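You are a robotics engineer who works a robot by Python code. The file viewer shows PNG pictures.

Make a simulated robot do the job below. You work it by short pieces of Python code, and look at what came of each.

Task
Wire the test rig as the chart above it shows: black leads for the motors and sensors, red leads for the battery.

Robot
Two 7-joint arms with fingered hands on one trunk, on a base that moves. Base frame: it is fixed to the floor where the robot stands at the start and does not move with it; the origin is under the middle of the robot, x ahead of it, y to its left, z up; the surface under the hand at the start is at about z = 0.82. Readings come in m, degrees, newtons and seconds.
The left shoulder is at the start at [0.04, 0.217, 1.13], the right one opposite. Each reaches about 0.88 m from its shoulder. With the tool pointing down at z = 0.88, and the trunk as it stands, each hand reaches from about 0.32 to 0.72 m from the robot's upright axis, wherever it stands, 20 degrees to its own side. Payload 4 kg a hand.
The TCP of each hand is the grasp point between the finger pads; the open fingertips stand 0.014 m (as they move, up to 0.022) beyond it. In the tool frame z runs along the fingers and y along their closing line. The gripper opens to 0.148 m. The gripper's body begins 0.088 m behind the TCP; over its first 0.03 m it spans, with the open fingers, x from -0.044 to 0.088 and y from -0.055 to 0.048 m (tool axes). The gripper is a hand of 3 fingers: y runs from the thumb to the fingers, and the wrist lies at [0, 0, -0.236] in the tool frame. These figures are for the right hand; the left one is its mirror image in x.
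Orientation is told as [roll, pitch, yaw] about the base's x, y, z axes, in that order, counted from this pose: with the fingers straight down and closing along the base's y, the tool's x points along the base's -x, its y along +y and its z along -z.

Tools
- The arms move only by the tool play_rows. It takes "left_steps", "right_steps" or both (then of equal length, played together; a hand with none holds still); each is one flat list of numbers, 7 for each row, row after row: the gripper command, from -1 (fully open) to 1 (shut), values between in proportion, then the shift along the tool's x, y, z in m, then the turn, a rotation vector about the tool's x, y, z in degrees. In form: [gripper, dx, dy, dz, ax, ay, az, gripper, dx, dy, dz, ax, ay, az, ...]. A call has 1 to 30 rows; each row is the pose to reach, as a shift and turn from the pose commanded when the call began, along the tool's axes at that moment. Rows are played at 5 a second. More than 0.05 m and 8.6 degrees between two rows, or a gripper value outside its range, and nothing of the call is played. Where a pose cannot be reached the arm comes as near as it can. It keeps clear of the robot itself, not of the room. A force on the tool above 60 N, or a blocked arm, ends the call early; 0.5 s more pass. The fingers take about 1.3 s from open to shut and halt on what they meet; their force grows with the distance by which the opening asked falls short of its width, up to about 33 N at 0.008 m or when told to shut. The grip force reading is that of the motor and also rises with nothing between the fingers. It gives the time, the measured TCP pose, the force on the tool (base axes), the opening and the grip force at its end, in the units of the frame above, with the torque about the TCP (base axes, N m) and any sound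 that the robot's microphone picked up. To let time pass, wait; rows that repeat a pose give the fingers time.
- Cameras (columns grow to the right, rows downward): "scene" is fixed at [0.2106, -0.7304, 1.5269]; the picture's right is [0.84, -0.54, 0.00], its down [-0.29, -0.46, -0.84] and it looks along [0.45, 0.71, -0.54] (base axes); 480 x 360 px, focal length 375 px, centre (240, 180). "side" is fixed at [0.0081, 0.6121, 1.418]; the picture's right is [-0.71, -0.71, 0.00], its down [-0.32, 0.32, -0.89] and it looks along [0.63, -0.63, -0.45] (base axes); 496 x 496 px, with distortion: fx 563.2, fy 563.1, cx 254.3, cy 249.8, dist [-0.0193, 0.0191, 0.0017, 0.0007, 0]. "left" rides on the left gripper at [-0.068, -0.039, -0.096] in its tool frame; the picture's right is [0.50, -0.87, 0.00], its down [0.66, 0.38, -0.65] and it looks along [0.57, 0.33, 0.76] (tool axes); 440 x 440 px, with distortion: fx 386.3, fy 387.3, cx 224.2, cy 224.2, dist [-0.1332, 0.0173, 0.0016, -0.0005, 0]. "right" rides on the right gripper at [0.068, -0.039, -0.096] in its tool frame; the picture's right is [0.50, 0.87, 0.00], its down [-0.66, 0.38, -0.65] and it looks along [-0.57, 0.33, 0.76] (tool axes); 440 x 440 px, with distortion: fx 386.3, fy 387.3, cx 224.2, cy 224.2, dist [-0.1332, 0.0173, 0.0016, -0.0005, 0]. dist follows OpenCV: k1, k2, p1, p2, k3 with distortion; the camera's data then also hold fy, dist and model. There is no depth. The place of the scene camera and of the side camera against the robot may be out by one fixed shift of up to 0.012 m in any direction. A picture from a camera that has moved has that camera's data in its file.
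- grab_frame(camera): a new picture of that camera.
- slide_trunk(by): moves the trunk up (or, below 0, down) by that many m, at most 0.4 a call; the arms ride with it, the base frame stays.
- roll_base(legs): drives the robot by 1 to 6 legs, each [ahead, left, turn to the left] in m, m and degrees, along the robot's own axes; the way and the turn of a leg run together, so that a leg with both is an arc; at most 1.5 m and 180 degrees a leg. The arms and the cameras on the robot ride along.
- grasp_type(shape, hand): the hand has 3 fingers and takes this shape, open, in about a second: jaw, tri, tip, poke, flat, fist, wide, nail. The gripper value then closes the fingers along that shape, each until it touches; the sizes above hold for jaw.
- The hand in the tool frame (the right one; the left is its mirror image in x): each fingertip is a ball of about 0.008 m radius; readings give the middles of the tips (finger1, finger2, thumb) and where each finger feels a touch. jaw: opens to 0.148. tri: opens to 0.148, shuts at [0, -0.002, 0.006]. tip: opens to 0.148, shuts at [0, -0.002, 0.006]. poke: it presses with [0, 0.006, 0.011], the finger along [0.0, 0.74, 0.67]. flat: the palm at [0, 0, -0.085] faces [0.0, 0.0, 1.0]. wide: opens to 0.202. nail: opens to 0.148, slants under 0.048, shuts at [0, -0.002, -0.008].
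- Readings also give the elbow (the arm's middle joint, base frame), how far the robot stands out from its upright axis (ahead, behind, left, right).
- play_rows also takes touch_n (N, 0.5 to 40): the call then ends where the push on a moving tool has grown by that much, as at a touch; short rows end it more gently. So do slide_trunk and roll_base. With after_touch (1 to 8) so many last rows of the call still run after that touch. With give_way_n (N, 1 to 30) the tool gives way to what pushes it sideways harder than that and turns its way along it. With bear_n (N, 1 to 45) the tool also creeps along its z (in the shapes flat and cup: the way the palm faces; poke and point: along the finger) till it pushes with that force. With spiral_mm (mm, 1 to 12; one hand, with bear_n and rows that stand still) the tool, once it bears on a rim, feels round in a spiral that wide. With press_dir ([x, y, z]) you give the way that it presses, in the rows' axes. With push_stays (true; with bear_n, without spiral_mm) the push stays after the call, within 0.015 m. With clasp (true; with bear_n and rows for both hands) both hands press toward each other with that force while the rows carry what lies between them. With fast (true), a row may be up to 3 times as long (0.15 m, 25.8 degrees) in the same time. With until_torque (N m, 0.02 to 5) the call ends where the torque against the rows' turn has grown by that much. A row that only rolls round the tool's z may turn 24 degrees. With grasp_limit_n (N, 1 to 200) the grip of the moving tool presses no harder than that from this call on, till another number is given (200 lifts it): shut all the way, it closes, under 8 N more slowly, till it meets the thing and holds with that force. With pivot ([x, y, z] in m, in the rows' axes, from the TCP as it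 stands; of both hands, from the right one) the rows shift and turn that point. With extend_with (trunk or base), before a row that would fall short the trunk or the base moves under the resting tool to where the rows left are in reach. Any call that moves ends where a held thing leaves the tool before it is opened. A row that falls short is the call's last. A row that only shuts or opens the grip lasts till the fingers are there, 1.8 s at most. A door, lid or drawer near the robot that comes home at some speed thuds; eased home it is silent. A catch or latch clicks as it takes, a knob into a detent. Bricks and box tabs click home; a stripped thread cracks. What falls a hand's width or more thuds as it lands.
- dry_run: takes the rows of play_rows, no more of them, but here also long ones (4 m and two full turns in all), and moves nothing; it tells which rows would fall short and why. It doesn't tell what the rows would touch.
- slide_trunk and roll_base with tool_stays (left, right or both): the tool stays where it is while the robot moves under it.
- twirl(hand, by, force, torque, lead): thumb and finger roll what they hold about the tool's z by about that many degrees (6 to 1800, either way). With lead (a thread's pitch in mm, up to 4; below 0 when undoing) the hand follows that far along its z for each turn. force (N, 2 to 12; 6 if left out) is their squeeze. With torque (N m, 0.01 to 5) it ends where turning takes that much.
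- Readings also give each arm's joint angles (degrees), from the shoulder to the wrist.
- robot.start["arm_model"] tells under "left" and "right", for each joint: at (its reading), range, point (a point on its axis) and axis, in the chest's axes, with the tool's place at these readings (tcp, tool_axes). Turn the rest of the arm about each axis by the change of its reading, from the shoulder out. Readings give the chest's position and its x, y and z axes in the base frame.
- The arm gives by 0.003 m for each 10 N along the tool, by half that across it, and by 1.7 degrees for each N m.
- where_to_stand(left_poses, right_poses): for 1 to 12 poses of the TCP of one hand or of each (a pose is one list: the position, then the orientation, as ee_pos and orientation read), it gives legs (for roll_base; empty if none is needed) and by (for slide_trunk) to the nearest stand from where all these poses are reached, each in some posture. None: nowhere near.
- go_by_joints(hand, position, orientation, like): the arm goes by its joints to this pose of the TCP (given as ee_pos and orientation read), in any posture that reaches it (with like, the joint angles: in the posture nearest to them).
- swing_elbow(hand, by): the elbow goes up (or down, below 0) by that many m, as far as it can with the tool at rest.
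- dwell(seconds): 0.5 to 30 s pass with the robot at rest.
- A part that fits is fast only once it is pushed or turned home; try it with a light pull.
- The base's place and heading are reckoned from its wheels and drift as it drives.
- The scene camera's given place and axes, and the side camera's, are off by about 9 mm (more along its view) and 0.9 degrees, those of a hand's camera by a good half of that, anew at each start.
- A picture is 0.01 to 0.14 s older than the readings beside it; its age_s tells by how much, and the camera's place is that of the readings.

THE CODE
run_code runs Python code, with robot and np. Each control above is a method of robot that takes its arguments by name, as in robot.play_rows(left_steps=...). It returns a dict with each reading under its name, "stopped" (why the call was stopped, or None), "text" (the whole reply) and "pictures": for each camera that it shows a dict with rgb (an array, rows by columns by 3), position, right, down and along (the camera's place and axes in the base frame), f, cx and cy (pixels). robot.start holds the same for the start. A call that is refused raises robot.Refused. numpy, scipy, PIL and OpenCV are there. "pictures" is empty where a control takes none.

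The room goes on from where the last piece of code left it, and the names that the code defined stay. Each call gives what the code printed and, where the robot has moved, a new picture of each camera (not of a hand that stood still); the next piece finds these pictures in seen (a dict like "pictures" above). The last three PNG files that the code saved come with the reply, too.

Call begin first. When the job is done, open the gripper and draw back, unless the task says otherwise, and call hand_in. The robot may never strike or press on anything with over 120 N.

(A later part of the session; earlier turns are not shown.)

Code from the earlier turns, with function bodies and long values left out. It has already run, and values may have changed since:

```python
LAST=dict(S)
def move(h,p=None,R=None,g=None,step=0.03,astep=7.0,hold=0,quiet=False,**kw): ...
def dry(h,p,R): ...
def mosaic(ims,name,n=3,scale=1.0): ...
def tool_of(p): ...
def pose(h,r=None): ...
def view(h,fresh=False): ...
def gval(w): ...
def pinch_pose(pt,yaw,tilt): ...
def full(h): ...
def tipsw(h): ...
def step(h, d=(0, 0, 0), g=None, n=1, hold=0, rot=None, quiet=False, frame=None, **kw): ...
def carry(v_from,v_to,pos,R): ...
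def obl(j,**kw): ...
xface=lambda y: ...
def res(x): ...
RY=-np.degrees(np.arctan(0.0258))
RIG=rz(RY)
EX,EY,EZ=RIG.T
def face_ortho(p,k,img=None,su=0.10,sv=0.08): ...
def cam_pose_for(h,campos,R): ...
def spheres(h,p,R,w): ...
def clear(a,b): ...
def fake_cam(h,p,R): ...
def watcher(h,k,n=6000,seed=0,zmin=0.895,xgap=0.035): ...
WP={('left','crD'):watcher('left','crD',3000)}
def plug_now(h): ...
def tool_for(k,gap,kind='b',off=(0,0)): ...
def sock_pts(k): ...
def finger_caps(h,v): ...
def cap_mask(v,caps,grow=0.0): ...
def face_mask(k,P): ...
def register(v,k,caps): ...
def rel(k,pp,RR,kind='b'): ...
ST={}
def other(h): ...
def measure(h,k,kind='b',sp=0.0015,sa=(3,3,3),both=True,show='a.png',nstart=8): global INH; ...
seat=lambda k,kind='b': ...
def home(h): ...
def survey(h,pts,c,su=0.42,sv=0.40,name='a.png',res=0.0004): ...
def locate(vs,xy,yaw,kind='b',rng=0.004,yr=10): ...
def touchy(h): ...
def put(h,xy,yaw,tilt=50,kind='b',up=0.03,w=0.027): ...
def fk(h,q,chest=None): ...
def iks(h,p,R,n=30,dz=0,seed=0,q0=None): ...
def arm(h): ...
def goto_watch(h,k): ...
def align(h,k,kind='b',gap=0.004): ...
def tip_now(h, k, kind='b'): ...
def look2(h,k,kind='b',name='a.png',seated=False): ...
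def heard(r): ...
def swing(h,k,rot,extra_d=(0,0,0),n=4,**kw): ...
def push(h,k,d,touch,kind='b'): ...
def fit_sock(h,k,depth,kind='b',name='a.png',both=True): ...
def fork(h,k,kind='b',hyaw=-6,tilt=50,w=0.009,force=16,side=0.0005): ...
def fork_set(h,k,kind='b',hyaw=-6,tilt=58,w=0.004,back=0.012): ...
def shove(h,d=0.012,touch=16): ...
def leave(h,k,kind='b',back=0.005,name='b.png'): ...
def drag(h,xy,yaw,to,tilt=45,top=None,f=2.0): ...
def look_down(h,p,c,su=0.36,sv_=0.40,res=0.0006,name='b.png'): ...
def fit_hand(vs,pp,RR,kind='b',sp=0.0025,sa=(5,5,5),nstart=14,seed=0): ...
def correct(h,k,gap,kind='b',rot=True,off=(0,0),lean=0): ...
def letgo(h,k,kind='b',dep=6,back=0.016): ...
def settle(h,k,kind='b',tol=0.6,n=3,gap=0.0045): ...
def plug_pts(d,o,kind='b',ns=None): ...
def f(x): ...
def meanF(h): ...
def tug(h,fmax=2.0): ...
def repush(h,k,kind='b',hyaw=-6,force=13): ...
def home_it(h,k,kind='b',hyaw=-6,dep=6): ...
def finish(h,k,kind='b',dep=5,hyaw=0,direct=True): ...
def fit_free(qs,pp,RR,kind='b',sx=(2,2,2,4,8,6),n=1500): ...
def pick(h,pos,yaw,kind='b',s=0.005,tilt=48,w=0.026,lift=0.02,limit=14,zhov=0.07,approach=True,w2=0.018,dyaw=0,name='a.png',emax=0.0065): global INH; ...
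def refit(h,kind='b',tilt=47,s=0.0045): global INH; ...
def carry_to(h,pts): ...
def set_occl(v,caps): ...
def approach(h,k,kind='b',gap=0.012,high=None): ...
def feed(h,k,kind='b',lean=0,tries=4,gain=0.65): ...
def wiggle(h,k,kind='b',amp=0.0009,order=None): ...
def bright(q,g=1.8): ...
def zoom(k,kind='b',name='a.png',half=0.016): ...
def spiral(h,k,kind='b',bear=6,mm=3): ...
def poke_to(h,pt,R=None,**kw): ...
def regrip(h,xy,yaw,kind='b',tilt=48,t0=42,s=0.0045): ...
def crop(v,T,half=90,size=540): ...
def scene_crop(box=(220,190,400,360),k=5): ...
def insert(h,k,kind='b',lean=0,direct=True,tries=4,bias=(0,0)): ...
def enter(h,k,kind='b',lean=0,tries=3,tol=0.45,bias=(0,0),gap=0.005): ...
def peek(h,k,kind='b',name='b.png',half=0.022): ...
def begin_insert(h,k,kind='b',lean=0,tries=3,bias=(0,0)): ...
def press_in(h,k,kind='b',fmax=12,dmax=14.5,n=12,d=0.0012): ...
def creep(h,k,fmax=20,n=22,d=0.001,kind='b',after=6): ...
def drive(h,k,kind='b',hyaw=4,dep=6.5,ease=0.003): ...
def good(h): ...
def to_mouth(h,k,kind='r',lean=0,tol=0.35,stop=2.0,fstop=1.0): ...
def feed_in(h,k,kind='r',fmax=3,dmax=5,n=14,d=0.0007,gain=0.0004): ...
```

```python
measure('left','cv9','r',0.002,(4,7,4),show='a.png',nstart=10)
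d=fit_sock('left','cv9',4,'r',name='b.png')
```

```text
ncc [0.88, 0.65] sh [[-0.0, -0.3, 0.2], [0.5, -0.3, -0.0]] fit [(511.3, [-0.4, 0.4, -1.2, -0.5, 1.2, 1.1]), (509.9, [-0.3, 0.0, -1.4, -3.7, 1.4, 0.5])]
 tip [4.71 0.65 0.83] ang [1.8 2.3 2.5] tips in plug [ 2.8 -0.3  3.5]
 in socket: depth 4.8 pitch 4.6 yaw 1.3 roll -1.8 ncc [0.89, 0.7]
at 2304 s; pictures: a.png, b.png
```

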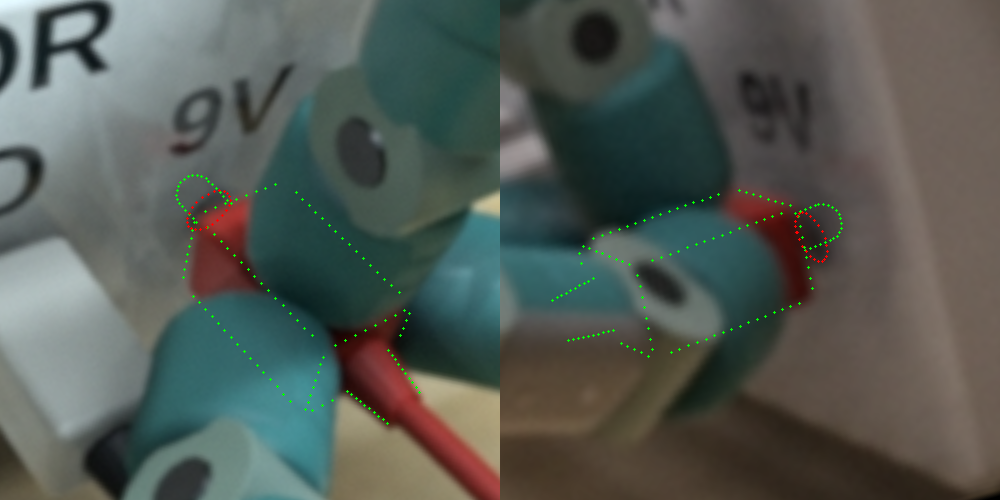

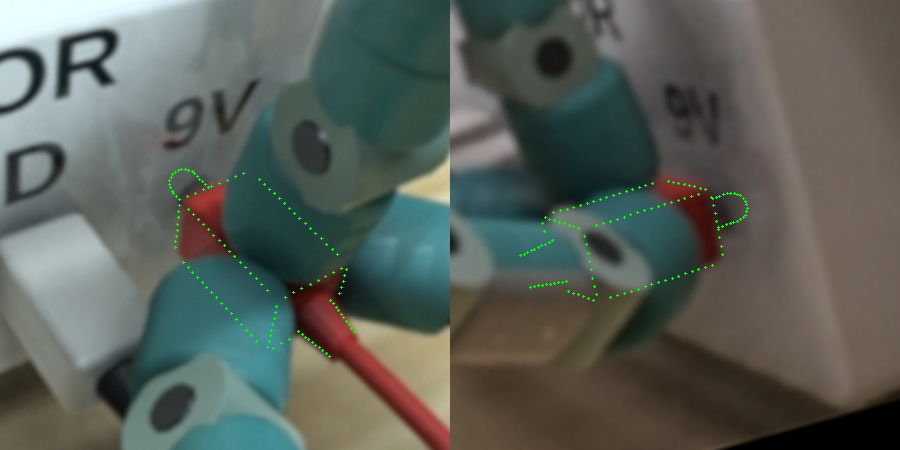

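```python
ST['off']=ST['tp']-(pose('left')[0]+np.array(LAST['left_ee_pos']))/2
step('left',-EZ*0.0016,rot=-EY*2.0,n=3,hold=3,quiet=True); print(meanF('left'))
sn,dep=press_in('left','cv9','r',fmax=11.5,dmax=13,n=8,d=0.001); peek('left','cv9','r',half=0.02)
```

```text
[-7.7   0.27  1.52]
  F [-8.9  0.1  1.8] tip [ 5.7  0.4 -0. ] 0.0095 left_touch: [[-0.0099, 0.0047, 0.005], [0.0072, 0.0032, 0.0051], [-0.0001, -0.0015, 0.0062]] []
  F [-11.1  -0.1   1.2] tip [6.  0.9 0.8] 0.0095 left_touch: [[-0.0089, 0.0046, 0.0048], [0.007, 0.0031, 0.005], [0.0, 0.0, 0.0049]] []
  F [-12.4  -0.2   2.1] tip [6.4 0.7 0.8] 0.0095 left_touch: [[-0.0088, 0.0045, 0.0044], [0.0067, 0.0028, 0.0051], [0.0003, -0.0002, 0.0057]] []
at 2309 s; pictures: scene, side, b.png
```

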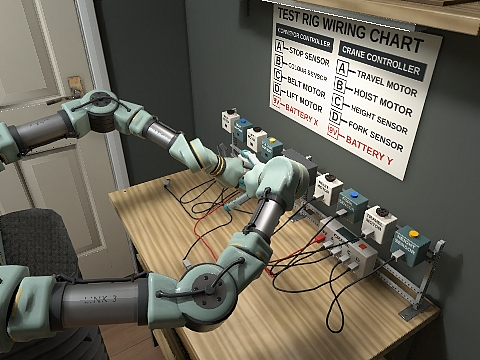

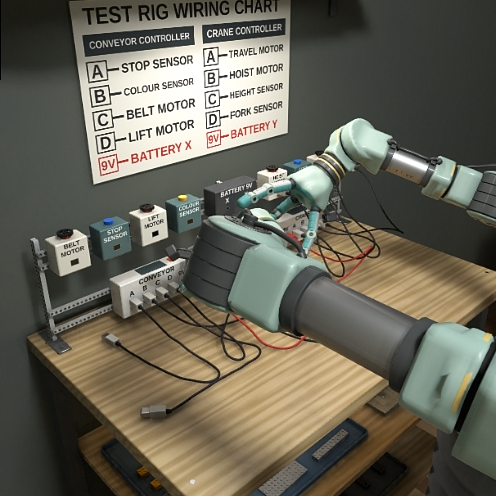

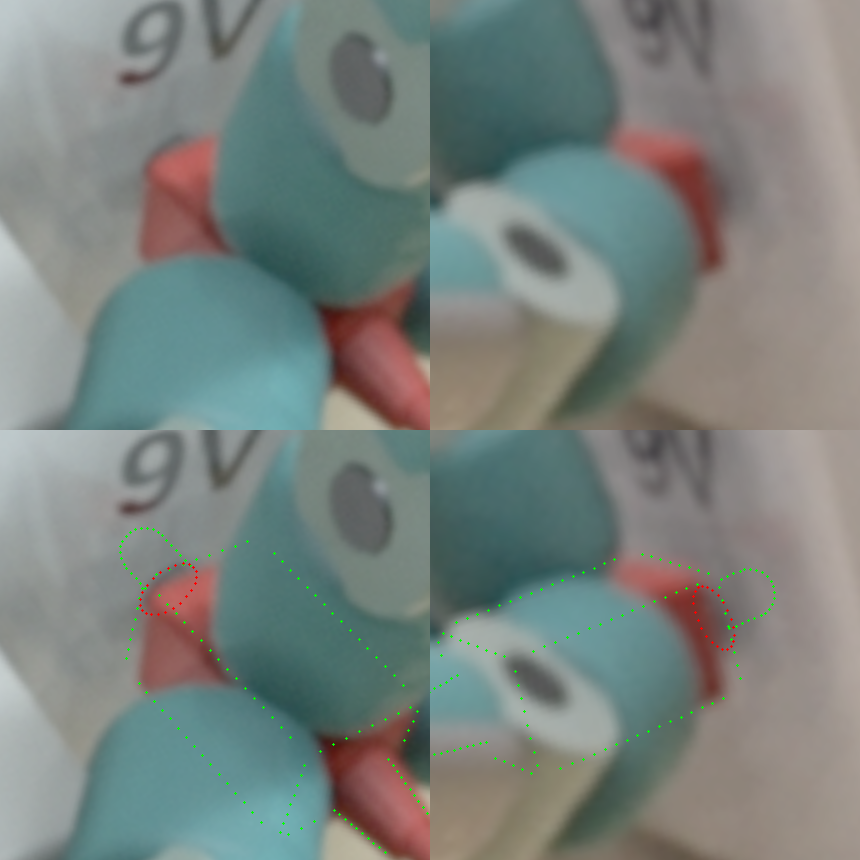

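```python
print(drive('left','cv9','r',hyaw=4,dep=5.5,ease=0.004))
```

```text
let go [-0.3, 0.7, -0.3] None
 in socket: depth 5.4 pitch 0.6 yaw 1.9 roll -3.2 ncc [0.92, 0.71]
 fork set [-1.2, -0.4, 0.0] 0.1 [[-0.0092, 0.005, 0.0056], [0.0089, 0.0049, 0.0055], [-0.0006, -0.01, 0.0061]] None
  F [-0.8 -0.  -0.6] moved [2.  0.3 0.4] None []
  F [-2.9  0.2 -0.3] moved [3.1 1.2 0.2] None []
  F [-3.2  0.   0.1] moved [ 1.7  0.7 -0.1] left_touch: [[-0.0035, 0.0046, 0.0086], [0.0018, 0.0041, 0.0086], -] []
  F [-3.9  0.2  0.2] moved [ 2.2  0.5 -0.4] left_touch: [[-0.0037, 0.0054, 0.0095], [0.0019, 0.0051, 0.0094], -] []
  F [-4.8 -0.   0.5] moved [ 3.9 -0.7 -1.7] left_touch: [[-0.0033, 0.0055, 0.0085], [0.003, 0.0055, 0.0083], -] []
  F [-2.8 -0.3  0.2] moved [ 6.4  0.5 -0.1] left_touch: [[-0.003, 0.006, 0.0079], [0.0029, 0.0059, 0.0088], -] []
  F [-3.   0.5  0.4] moved [6.2 0.  0.5] left_touch: [[-0.0026, 0.0061, 0.0077], [0.0045, 0.0069, 0.0105], -] []
  F [-5.  -0.2  0.5] moved [ 6.4 -0.6  0.3] left_touch: [[-0.0027, 0.0058, 0.0086], [0.0049, 0.0058, 0.0139], -] []
  F [-5.4 -0.2 -0.2] moved [ 6.3 -0.5 -0.1] left_touch: [[-0.0041, 0.0062, 0.0096], [0.0064, 0.0052, 0.0124], -] []
  F [-7.  -0.1  0. ] moved [ 7.1 -0.4 -0.6] left_touch: [[-0.005, 0.0057, 0.0097], [0.0061, 0.0059, 0.0125], -] []
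  F [-9.8  0.1  0.3] moved [ 6.9 -1.  -1.4] left_touch: [[-0.0062, 0.0061, 0.013], [0.0062, 0.0049, 0.0139], -] []
  F [-10.7   0.4  -0.1] moved [ 7.3 -0.7 -1.8] left_touch: [[-0.0056, 0.0051, 0.0133], [0.0057, 0.0057, 0.014], -] []
  F [-13.4   0.5  -0.2] moved [ 8.7 -0.7 -0.5] left_touch: [[-0.0064, 0.0063, 0.0125], [0.0068, 0.005, 0.0139], -] []
  F [-15.6   1.5   0.1] moved [ 9.  -1.1 -0.6] left_touch: [[-0.0069, 0.0059, 0.0148], [0.006, 0.0058, 0.0139], -] []
  F [-16.9   2.    0.4] moved [ 7.8 -1.9 -0.9] left_touch: [[-0.0064, 0.0051, 0.0129], [0.0056, 0.0056, 0.0141], -] []
  F [-18.1   1.5   0.3] moved [ 7.8 -1.7 -1.2] left_touch: [[-0.0072, 0.0053, 0.0129], [0.0071, 0.0046, 0.014], -] []
  F [-19.4   1.6   0.1] moved [ 8.4 -1.1 -0.5] left_touch: [[-0.0066, 0.0065, 0.0141], [0.0057, 0.007, 0.0143], -] []
  F [-20.5   1.1  -0.2] moved [10.3 -0.6 -1.3] left_touch: [[-0.0062, 0.0063, 0.0138], [0.0062, 0.0061, 0.0138], -] []
False
at 2339 s; pictures: scene, left, side, a.png, b.png
```

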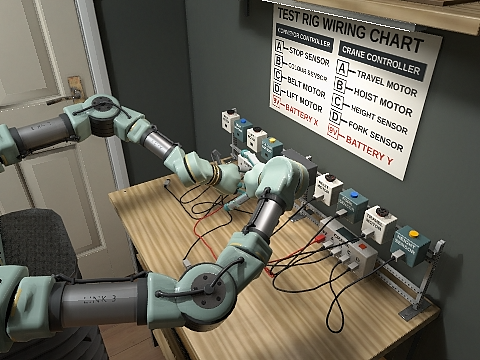

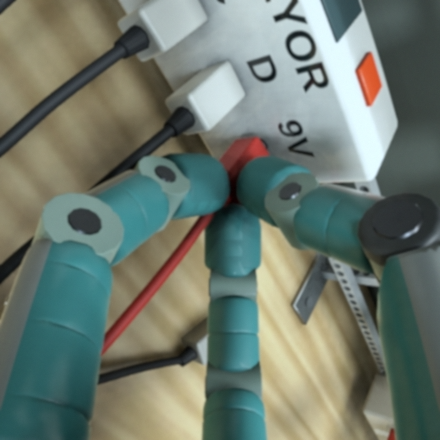

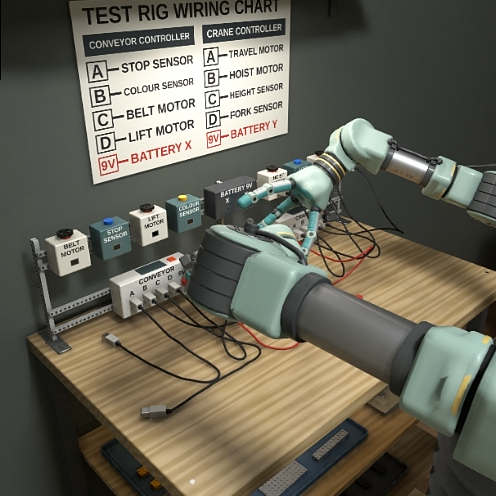

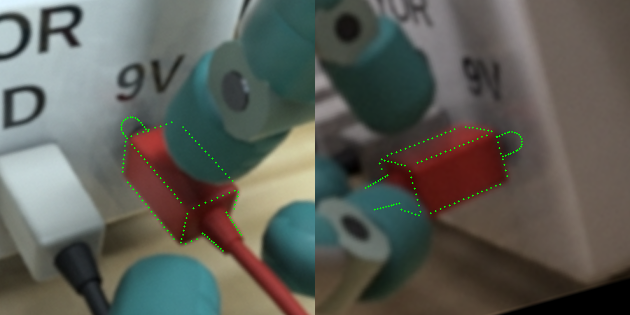

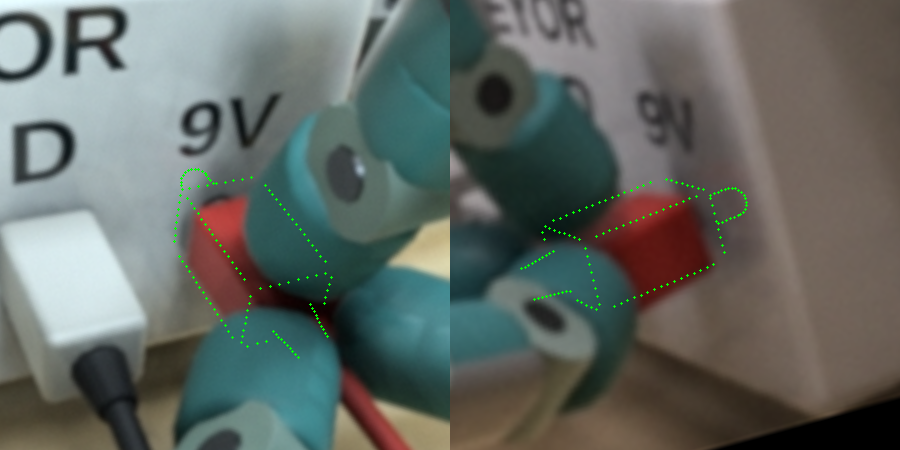

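```python
step('left',-EX*0.003,n=3,hold=3,quiet=True); print(meanF('left'))
step('left',EZ*0.002+EY*0.0015,n=3,hold=3,quiet=True); print(meanF('left'))
d=fit_sock('left','cv9',6.5,'r',name='a.png')
sn=creep('left','cv9',fmax=26,n=10,after=14); print(sn)
look2('left','cv9','r',seated=True,name='b.png')
```

```text
[-15.96   1.63  -1.02]
  >> heard: snap
[-11.21   0.77   0.04]
 in socket: depth 9.8 pitch 1.9 yaw 1.0 roll 4.0 ncc [0.88, 0.7]
  F [-9.8  0.9  0.9] moved [-1.  -1.8  0.7] left_touch: [[-0.0055, 0.0051, 0.0136], [0.0056, 0.007, 0.0139], -] []
  F [-13.2   1.4   1.9] moved [-0.6 -1.8  0.8] left_touch: [[-0.0059, 0.005, 0.0143], [0.0062, 0.0064, 0.0144], -] []
  F [-17.    1.8   2.5] moved [ 0.9 -2.2  1.7] left_touch: [[-0.007, 0.0051, 0.0136], [0.0061, 0.0071, 0.0139], -] []
  F [-18.1   1.9   1.1] moved [ 1.3 -1.3  2. ] left_touch: [[-0.0059, 0.0047, 0.014], [0.0069, 0.0063, 0.0143], -] []
  F [-19.7   1.7   1.6] moved [ 1.4 -1.4  2.3] left_touch: [[-0.0059, 0.0059, 0.0137], [0.0077, 0.0074, 0.0134], -] []
  F [-23.    1.1   1.6] moved [ 0.9 -1.4  2. ] left_touch: [[-0.0068, 0.0062, 0.0144], [0.006, 0.0071, 0.0158], -] []
  F [-26.6   2.1   2.2] moved [ 0.8 -1.6  1.8] left_touch: [[-0.0075, 0.0055, 0.0133], [0.0065, 0.0065, 0.0147], -] []
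False
at 2350 s; pictures: scene, left, side, a.png, b.png
```

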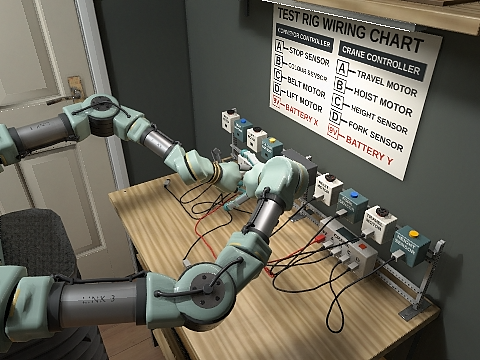

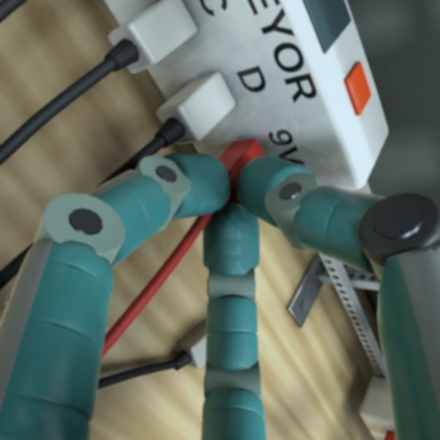

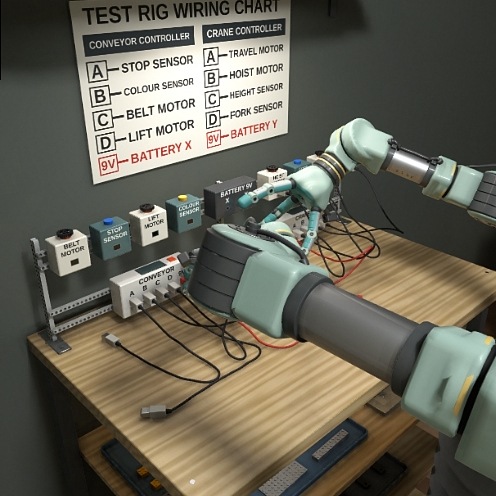

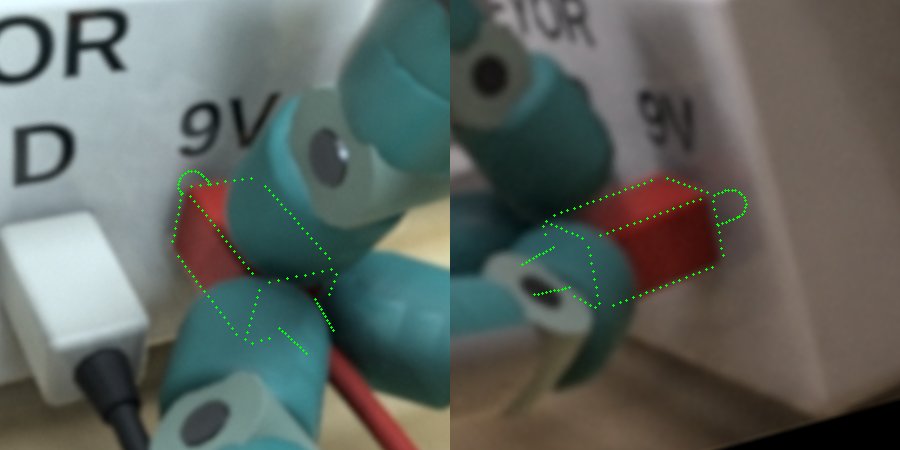

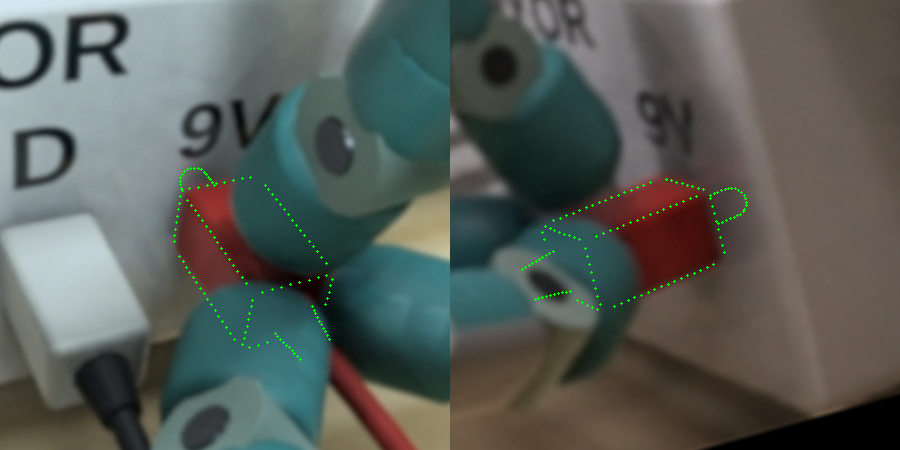

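```python
step('left',-EX*0.006,n=3,hold=1,quiet=True)
leave('left','cv9','r',back=0.008)
step('left',-EX*0.02+EZ*0.04,n=5,quiet=True)
move('right',[0.60,-0.19,1.07],quiet=True); home('right')
sv=survey('left',[[0.68,0.10,1.0],[0.52,0.0,1.0],[0.57,0.33,0.99],[0.70,0.32,0.98]],(0.61,0.05),0.56,0.40,res=0.0005,name='a.png'); arm('left')
```

```text
eased [-0.7, 2.0, 1.6]
 left [-0.6, 0.4, 0.5] None
 in socket: depth 9.1 pitch -2.4 yaw 0.8 roll -3.9 ncc [0.88, 0.82]
left [106.3, 29.3, -103.9, 47.1, 129.2, -97.6, -133.4] elbow [0.3625, 0.3678, 1.1744]
at 2373 s; pictures: scene, right, left, side, b.png, a.png
```

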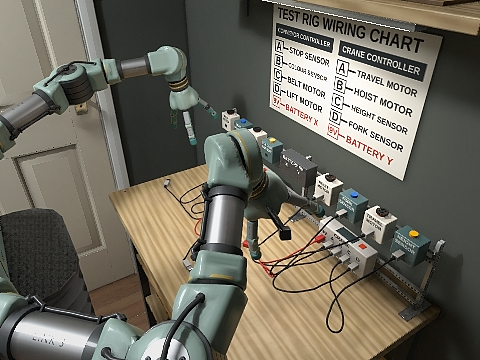

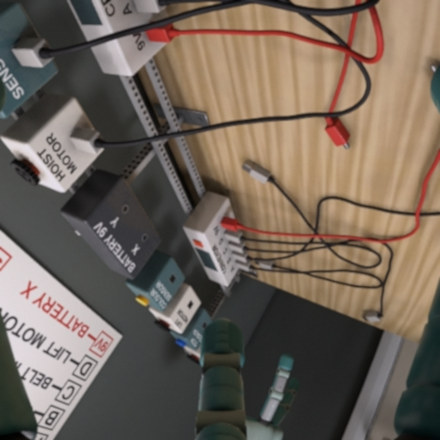

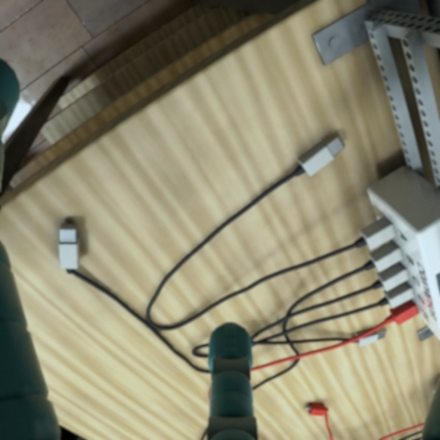

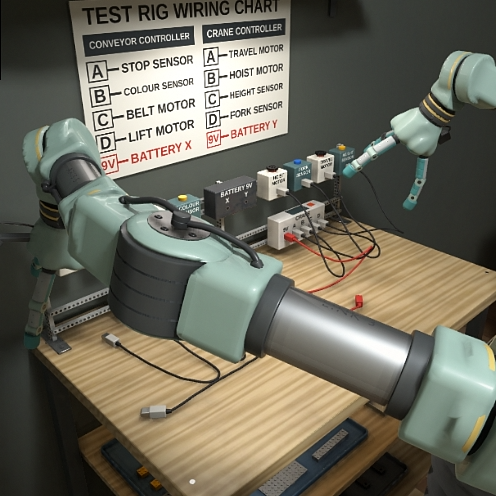

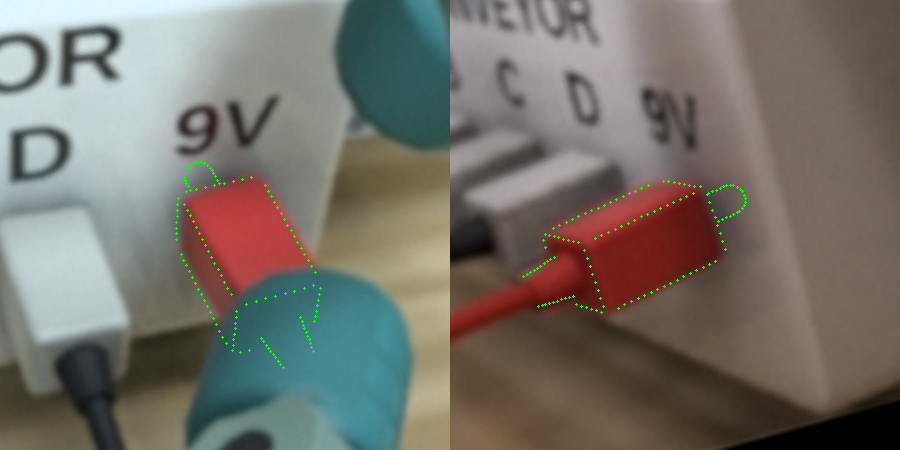

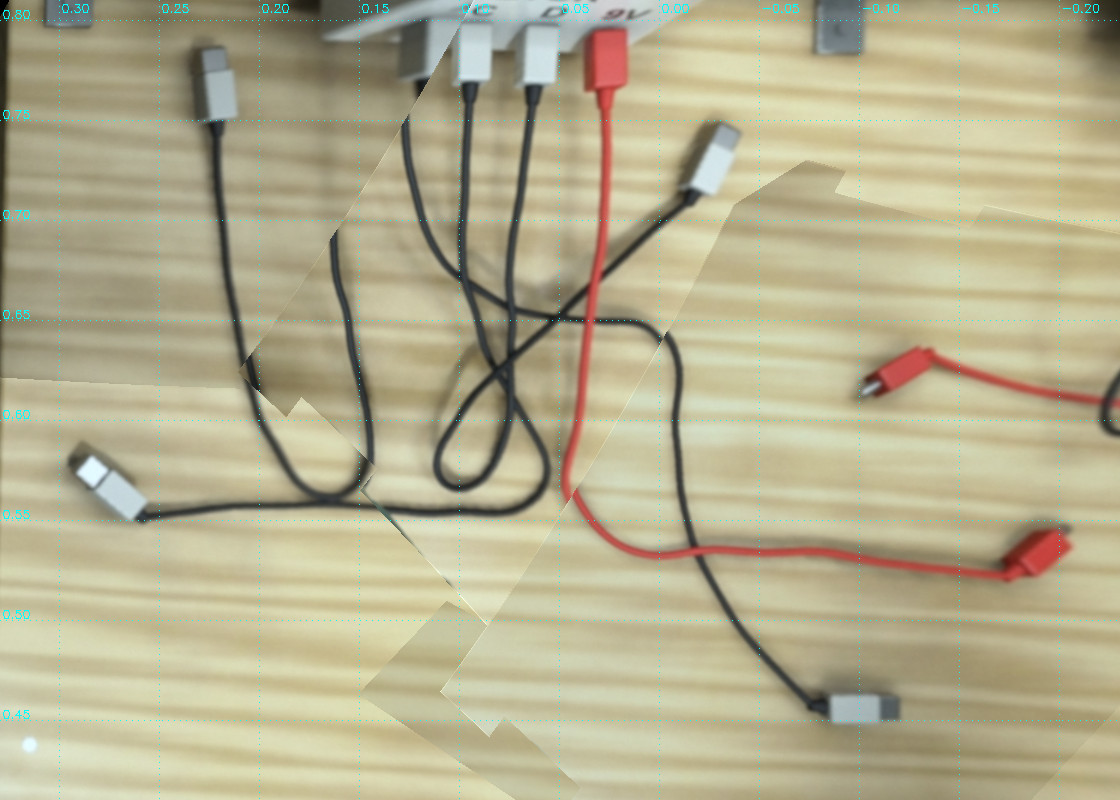

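```python
pos,yaw,vv=locate(sv,(0.766,0.223),4,'b',0.005,12)
step('left',g=gval(0.024),hold=4,quiet=True)
move('left',*pinch_pose([0.69,0.22,0.95],yaw,47),quiet=True)
ok=pick('left',pos,yaw,'b',s=0.004,tilt=47,w=0.024,limit=15,lift=0.02,Fd=7,name='c.png')
print(ok,good('left')); arm('left')
if ok and good('left'):
    carry_to('left',[([0.705,0.215,0.88],3),([0.70,0.178,0.995],RY)]); refit('left','b',tilt=47,s=0.004); arm('left')
    WP[('right','stop')]=watcher('right','stop',3000,zmin=0.97); t=dry('right',*WP[('right','stop')]); print(t,good('left'),LAST['left_fingertips'])
```

```text
located [0.7495 0.2213 0.8267] 11.4 582 1
 located [0.7486 0.2223 0.8267] 6.0 338 1
 located [0.7494 0.2206 0.8267] 6.2 430 1
 pinch in plug frame [3.1 0.8 2.5] left_touch: [[-0.0172, 0.0151, 0.0123], [0.0147, 0.0138, 0.0134], -]
 down2 left_touch: [[-0.0122, 0.0118, 0.0134], [0.01, 0.0127, 0.0132], -] F 2.47 dz 0.0011324999999999998
  shut F 2.86 0.0069 [[-0.011, 0.0053, 0.006], [0.0133, 0.005, 0.005], [0.0, -0.0061, 0.0033]]
 held w 0.006 15.1 [[-0.011, 0.0053, 0.006], [0.0125, 0.0064, 0.0048], [-0.0003, -0.004, 0.0039]] left_touch: [[-0.0066, 0.0053, 0.0057], [0.0076, 0.0059, 0.0057], [0.0004, -0.0002, 0.0062]]
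 in hand 240.5 [0.2, -1.0, 0.8, -0.8, -2.1, -1.1] tips in plug [ 3.5 -0.2  2.7]
True True
left [97.9, 28.0, -117.1, 77.1, 67.1, -57.7, -82.7] elbow [0.3736, 0.3611, 1.1144]
 at [0.705, 0.215, 0.88] F [ 0.12 -0.23  0.03] w 0.0057
 at [0.7, 0.178, 0.995] F [-0.2  -0.09 -0.35] w 0.0057
 in hand 315.9 [-0.5, -0.7, 0.4, -1.8, -0.8, -0.2] tips in plug [ 4.2 -0.2  2.2]
left [115.2, 32.8, -114.5, 94.1, 81.3, -65.0, -89.7] elbow [0.3344, 0.3933, 1.2073]
stop cost 1.47 [ -0.1072   0.1259   0.0972  74.0844  53.3098 106.5298] cam-T [-0.1233 -0.2488  0.0933] uv [123.3487  45.0424]
every row is in reach
right fingertips at the last pose, as now bent (base frame): [[0.598, 0.041, 1.033], [0.659, 0.108, 1.143], [0.736, 0.022, 1.06]] True [[-0.0111, 0.0059, 0.0065], [0.0125, 0.0064, 0.0048], [-0.0003, -0.004, 0.0039]]
at 2405 s; pictures: scene, left, side, c.png
```

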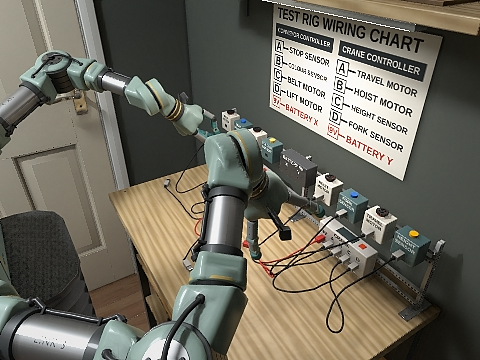

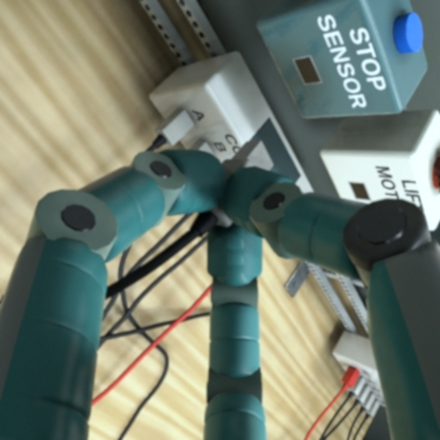

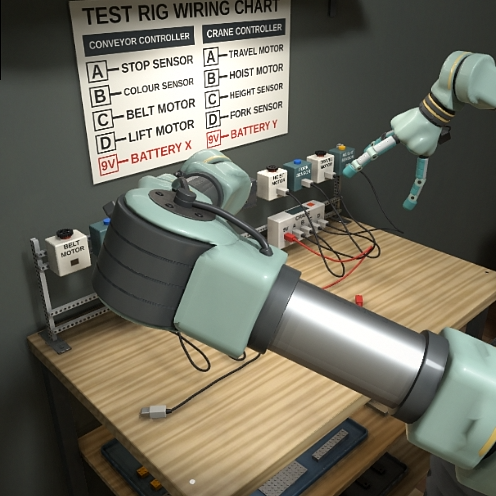

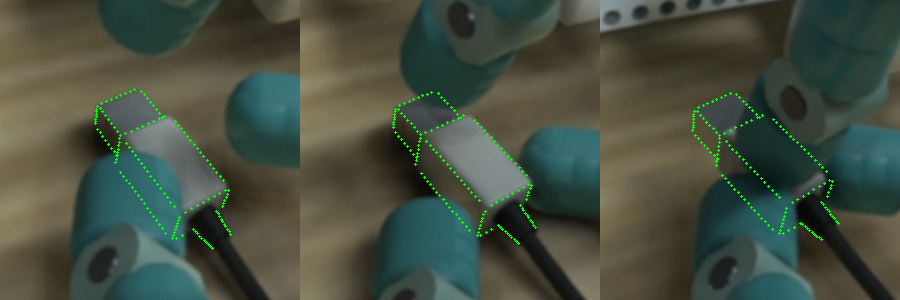

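```python
move('right',[0.60,-0.10,1.08],quiet=True)
dep=begin_insert('left','stop','b',lean=0,tries=1); print(dep,touchy('left')); arm('right')
```

```text
ncc [0.86, 0.81] sh [[0.3, -0.2, 0.4], [0.5, -0.4, -0.3]] fit [(427.0, [1.6, -1.1, -2.1, 0.9, 0.3, -0.2]), (427.0, [1.7, -1.1, -2.2, 1.0, 0.4, -0.3])]
 tip [-12.67  -1.45  -1.47] ang [ 0.9  0.2 -0.4] tips in plug [2.7 0.7 4.8]
 ncc [0.85, 0.81] sh [[0.3, 0.8, -0.3], [0.6, -0.5, -0.5]] fit [(461.5, [0.1, 0.1, 0.2, -1.5, -0.5, 0.3]), (461.5, [0.1, 0.1, 0.2, -1.5, -0.5, 0.3])]
 tip [-4.6   0.31  1.09] ang [-1.3 -0.4  0.4] tips in plug [2.6 0.6 4.9]
 ncc [0.85, 0.8] sh [[0.2, 0.6, -0.3], [0.6, -0.5, -0.6]] fit [(463.6, [0.0, -0.1, -0.1, -0.3, 0.1, -0.2]), (463.6, [0.0, -0.1, -0.1, -0.2, 0.2, -0.2])]
 tip [-5.02 -0.32  0.45] ang [-1.6 -0.3  0.3] tips in plug [2.6 0.6 4.9]
 ncc [0.82, 0.81] sh [[-0.3, -0.3, -0.1], [0.6, -0.5, -0.5]] fit [(460.6, [0.1, -0.0, -0.1, -0.1, -0.1, 0.1]), (460.6, [0.1, -0.1, -0.1, -0.1, -0.1, 0.0])]
 tip [-4.84  0.16 -0.61] ang [-1.7 -0.3  0.4] tips in plug [2.5 0.7 5. ]
 ncc [0.82, 0.8] sh [[-0.3, -0.4, -0.0], [0.5, -0.5, -0.5]] fit [(460.7, [0.1, -0.0, -0.1, -0.1, 0.7, -0.2]), (460.7, [0.1, -0.1, -0.1, -0.2, 0.6, -0.2])]
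 tip [-4.77  0.12 -0.67] ang [-1.8  0.3  0.2] tips in plug [2.4 0.6 4.8]
 ncc [0.83, 0.77] sh [[-0.3, -0.5, 0.2], [0.6, -0.5, -0.6]] fit [(442.1, [-0.1, 0.3, 0.8, -1.4, -2.2, 0.9]), (442.1, [-0.1, 0.3, 0.7, -1.4, -2.2, 0.9])]
 tip [-4.16 -0.93 -0.24] ang [-3.2 -1.9  0.9] tips in plug [2.7 0.6 5. ]
 entry 0 [3.4 0.9 0.7] stopped 0.0057 [-2.1, -0.7, -1.4] []
3.4037929122290906 left_touch: [[-0.0062, 0.0058, 0.0053], [0.0078, 0.0061, 0.0061], [-0.0002, 0.0015, 0.0065]]
right [89.0, 12.7, -53.4, 60.8, 121.3, -87.5, -76.4] elbow [0.4024, -0.2726, 1.0931]
at 2421 s; pictures: scene, right, left, side, a.png, b.png
```

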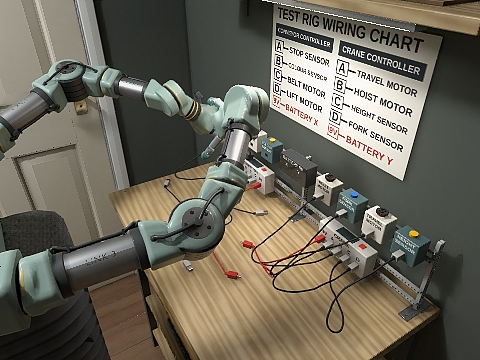

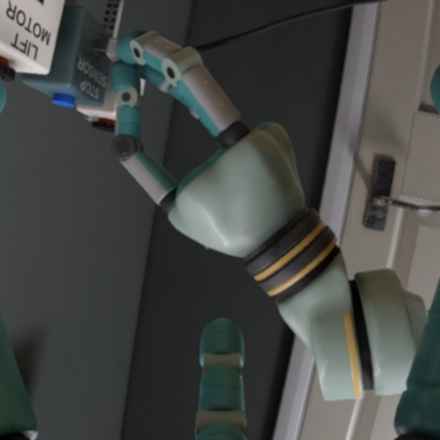

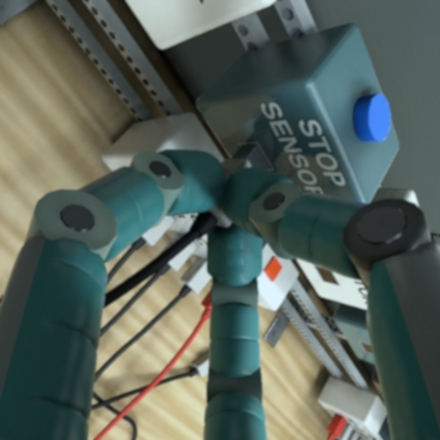

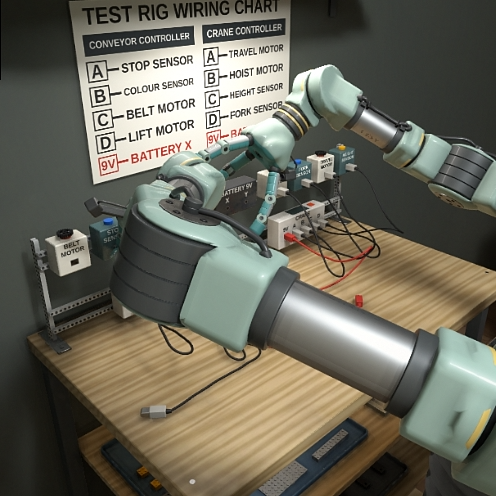

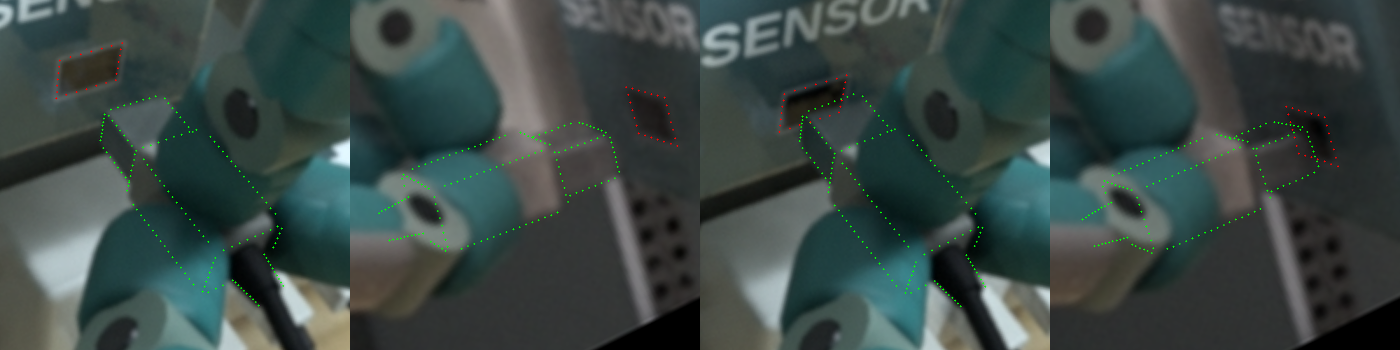

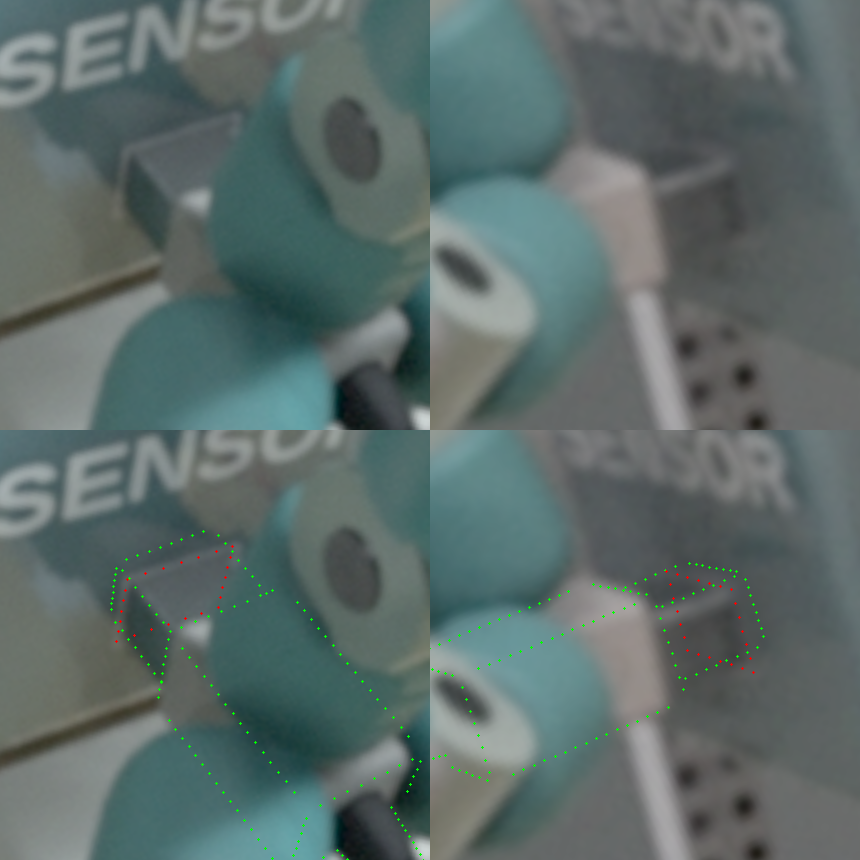

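```python
step('left',-EZ*0.0006-EY*0.0005,n=1,hold=4,quiet=True); print(meanF('left'))
sn,dep=press_in('left','stop',fmax=11,dmax=15,n=14); peek('left','stop'); print(sn,dep)
```

```text
[-1.43  0.82  0.27]
  F [-2.8  0.6  0.4] tip [ 3.  -0.5  0. ] 0.0057 left_touch: [[-0.006, 0.0061, 0.005], [0.0077, 0.0064, 0.0056], [0.0007, 0.0006, 0.0072]] []
  F [-4.   0.9  0.6] tip [ 3.8 -0.  -0.9] 0.0058 left_touch: [[-0.0059, 0.0059, 0.0052], [0.0072, 0.0064, 0.0046], [0.0002, 0.001, 0.0073]] []
  F [-2.8  0.5  0.7] tip [ 4.8 -0.3 -1.3] 0.0058 left_touch: [[-0.0059, 0.0056, 0.0041], [0.0086, 0.0063, 0.0045], [0.0004, 0.0013, 0.0065]] []
  F [-3.2  0.   0.2] tip [ 6.2  0.9 -0.2] 0.0058 left_touch: [[-0.0061, 0.0058, 0.0048], [0.0079, 0.0067, 0.0058], [0.0001, 0.0011, 0.0063]] []
  F [-5.5  0.3  0.2] tip [ 6.9  0.2 -0.1] 0.0063 left_touch: [[-0.0055, 0.0054, 0.0051], [0.0081, 0.0072, 0.0055], [0.0004, 0.0019, 0.0069]] []
  F [-6.5 -0.4  0.4] tip [6.7 0.5 0.8] 0.0063 left_touch: [[-0.0061, 0.0064, 0.005], [0.008, 0.0072, 0.0049], [0.0007, 0.0014, 0.007]] []
  F [-7.8  0.   0.9] tip [8.3 0.1 0.5] 0.0061 left_touch: [[-0.0059, 0.0059, 0.0056], [0.0082, 0.007, 0.0045], [0.0001, 0.001, 0.0074]] []
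  F [-8.5  0.2  1.1] tip [8.3 0.6 0.5] 0.0061 left_touch: [[-0.0061, 0.0057, 0.0048], [0.0079, 0.0075, 0.0056], [-0.0003, 0.0012, 0.0077]] []
  F [-10.3   0.3   1.1] tip [9.4 0.1 0.3] 0.0062 left_touch: [[-0.0062, 0.0064, 0.0054], [0.008, 0.007, 0.0047], [0.0001, 0.0019, 0.0069]] []
  F [-7.2  0.7  0. ] tip [12.5 -0.1 -0.6] 0.007 left_touch: [[-0.0058, 0.0069, 0.005], [0.0082, 0.0073, 0.0048], [0.0003, 0.0028, 0.0075]] []
  >> heard: snap
  F [-7.9  0.5  0.8] tip [13.2  0.5  0. ] 0.007 left_touch: [[-0.0059, 0.0076, 0.0056], [0.0081, 0.0076, 0.0051], [-0.0004, 0.0021, 0.0071]] ['heard: snap']
  F [-8.9  0.4 -0.2] tip [13.2 -0.4  0.5] 0.0071 left_touch: [[-0.006, 0.0064, 0.0044], [0.0081, 0.0075, 0.0049], [-0.0002, 0.0019, 0.0066]] []
True 13.223399483919687
at 2436 s; pictures: scene, left, side, b.png
```

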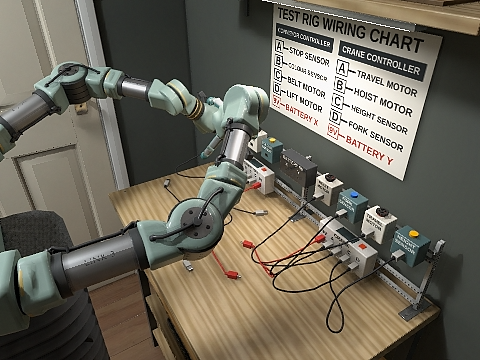

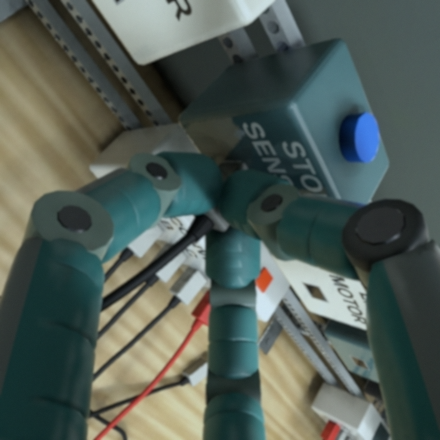

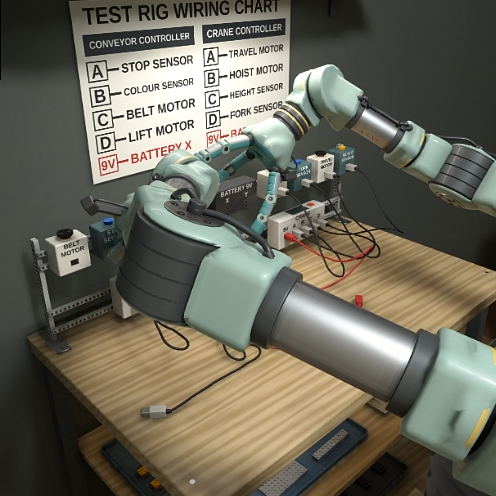

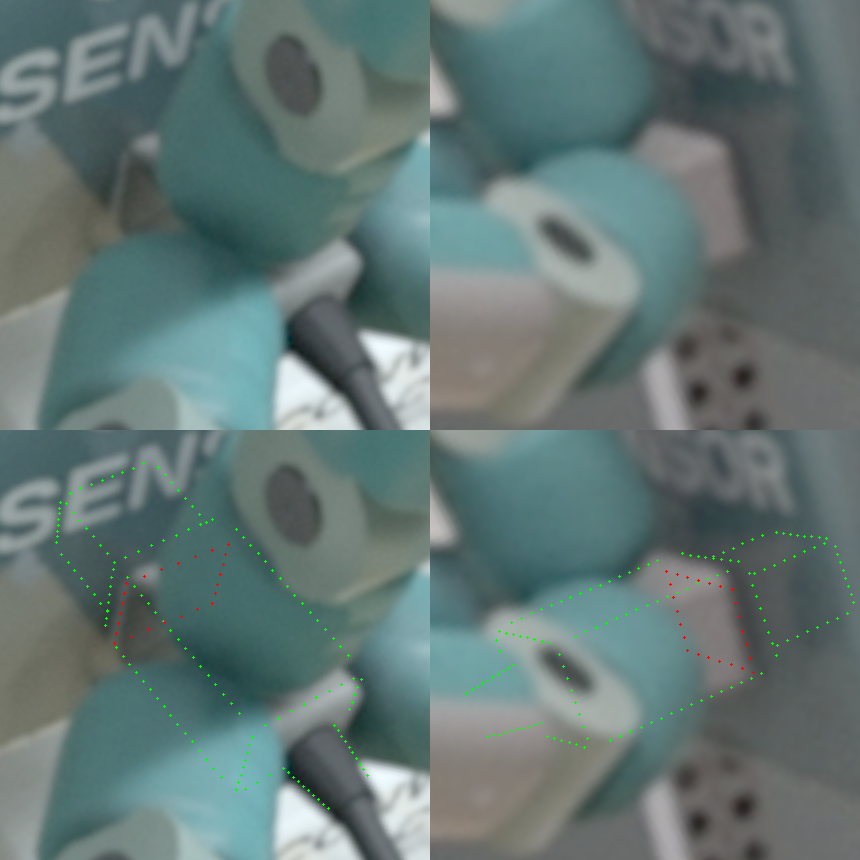

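```python
press_in('left','stop',fmax=11.5,dmax=15.5,n=2)
leave('left','stop','b',back=0.005)
step('left',-EX*0.04+EZ*0.02,n=5,quiet=True)
move('right',[0.60,-0.10,1.08],quiet=True); home('right')
sv=survey('left',[[0.56,0.30,1.04],[0.55,0.34,0.96]],(0.60,0.20),0.28,0.30,res=0.0005,name='a.png'); arm('left')
```

```text
F [-10.3   0.1   0.2] tip [13.5 -0.6  0.6] 0.007 left_touch: [[-0.0061, 0.0063, 0.0061], [0.0079, 0.0071, 0.0049], [-0.0002, 0.0023, 0.0067]] []
  F [-13.5   0.3   0.1] tip [14.5  0.6  0.7] 0.0071 left_touch: [[-0.0058, 0.0082, 0.0046], [0.0079, 0.0086, 0.0049], [0.0003, 0.0033, 0.0073]] []
 eased [-3.9, 0.1, -0.5]
 left [-0.2, 0.4, 0.3] None
 in socket: depth 11.2 pitch 0.6 yaw -1.5 roll 3.6 ncc [0.79, 0.83]
left [122.8, 53.1, -118.6, 97.3, 124.7, -88.7, -113.9] elbow [0.2513, 0.4942, 1.1989]
at 2455 s; pictures: scene, right, left, side, b.png, a.png
```

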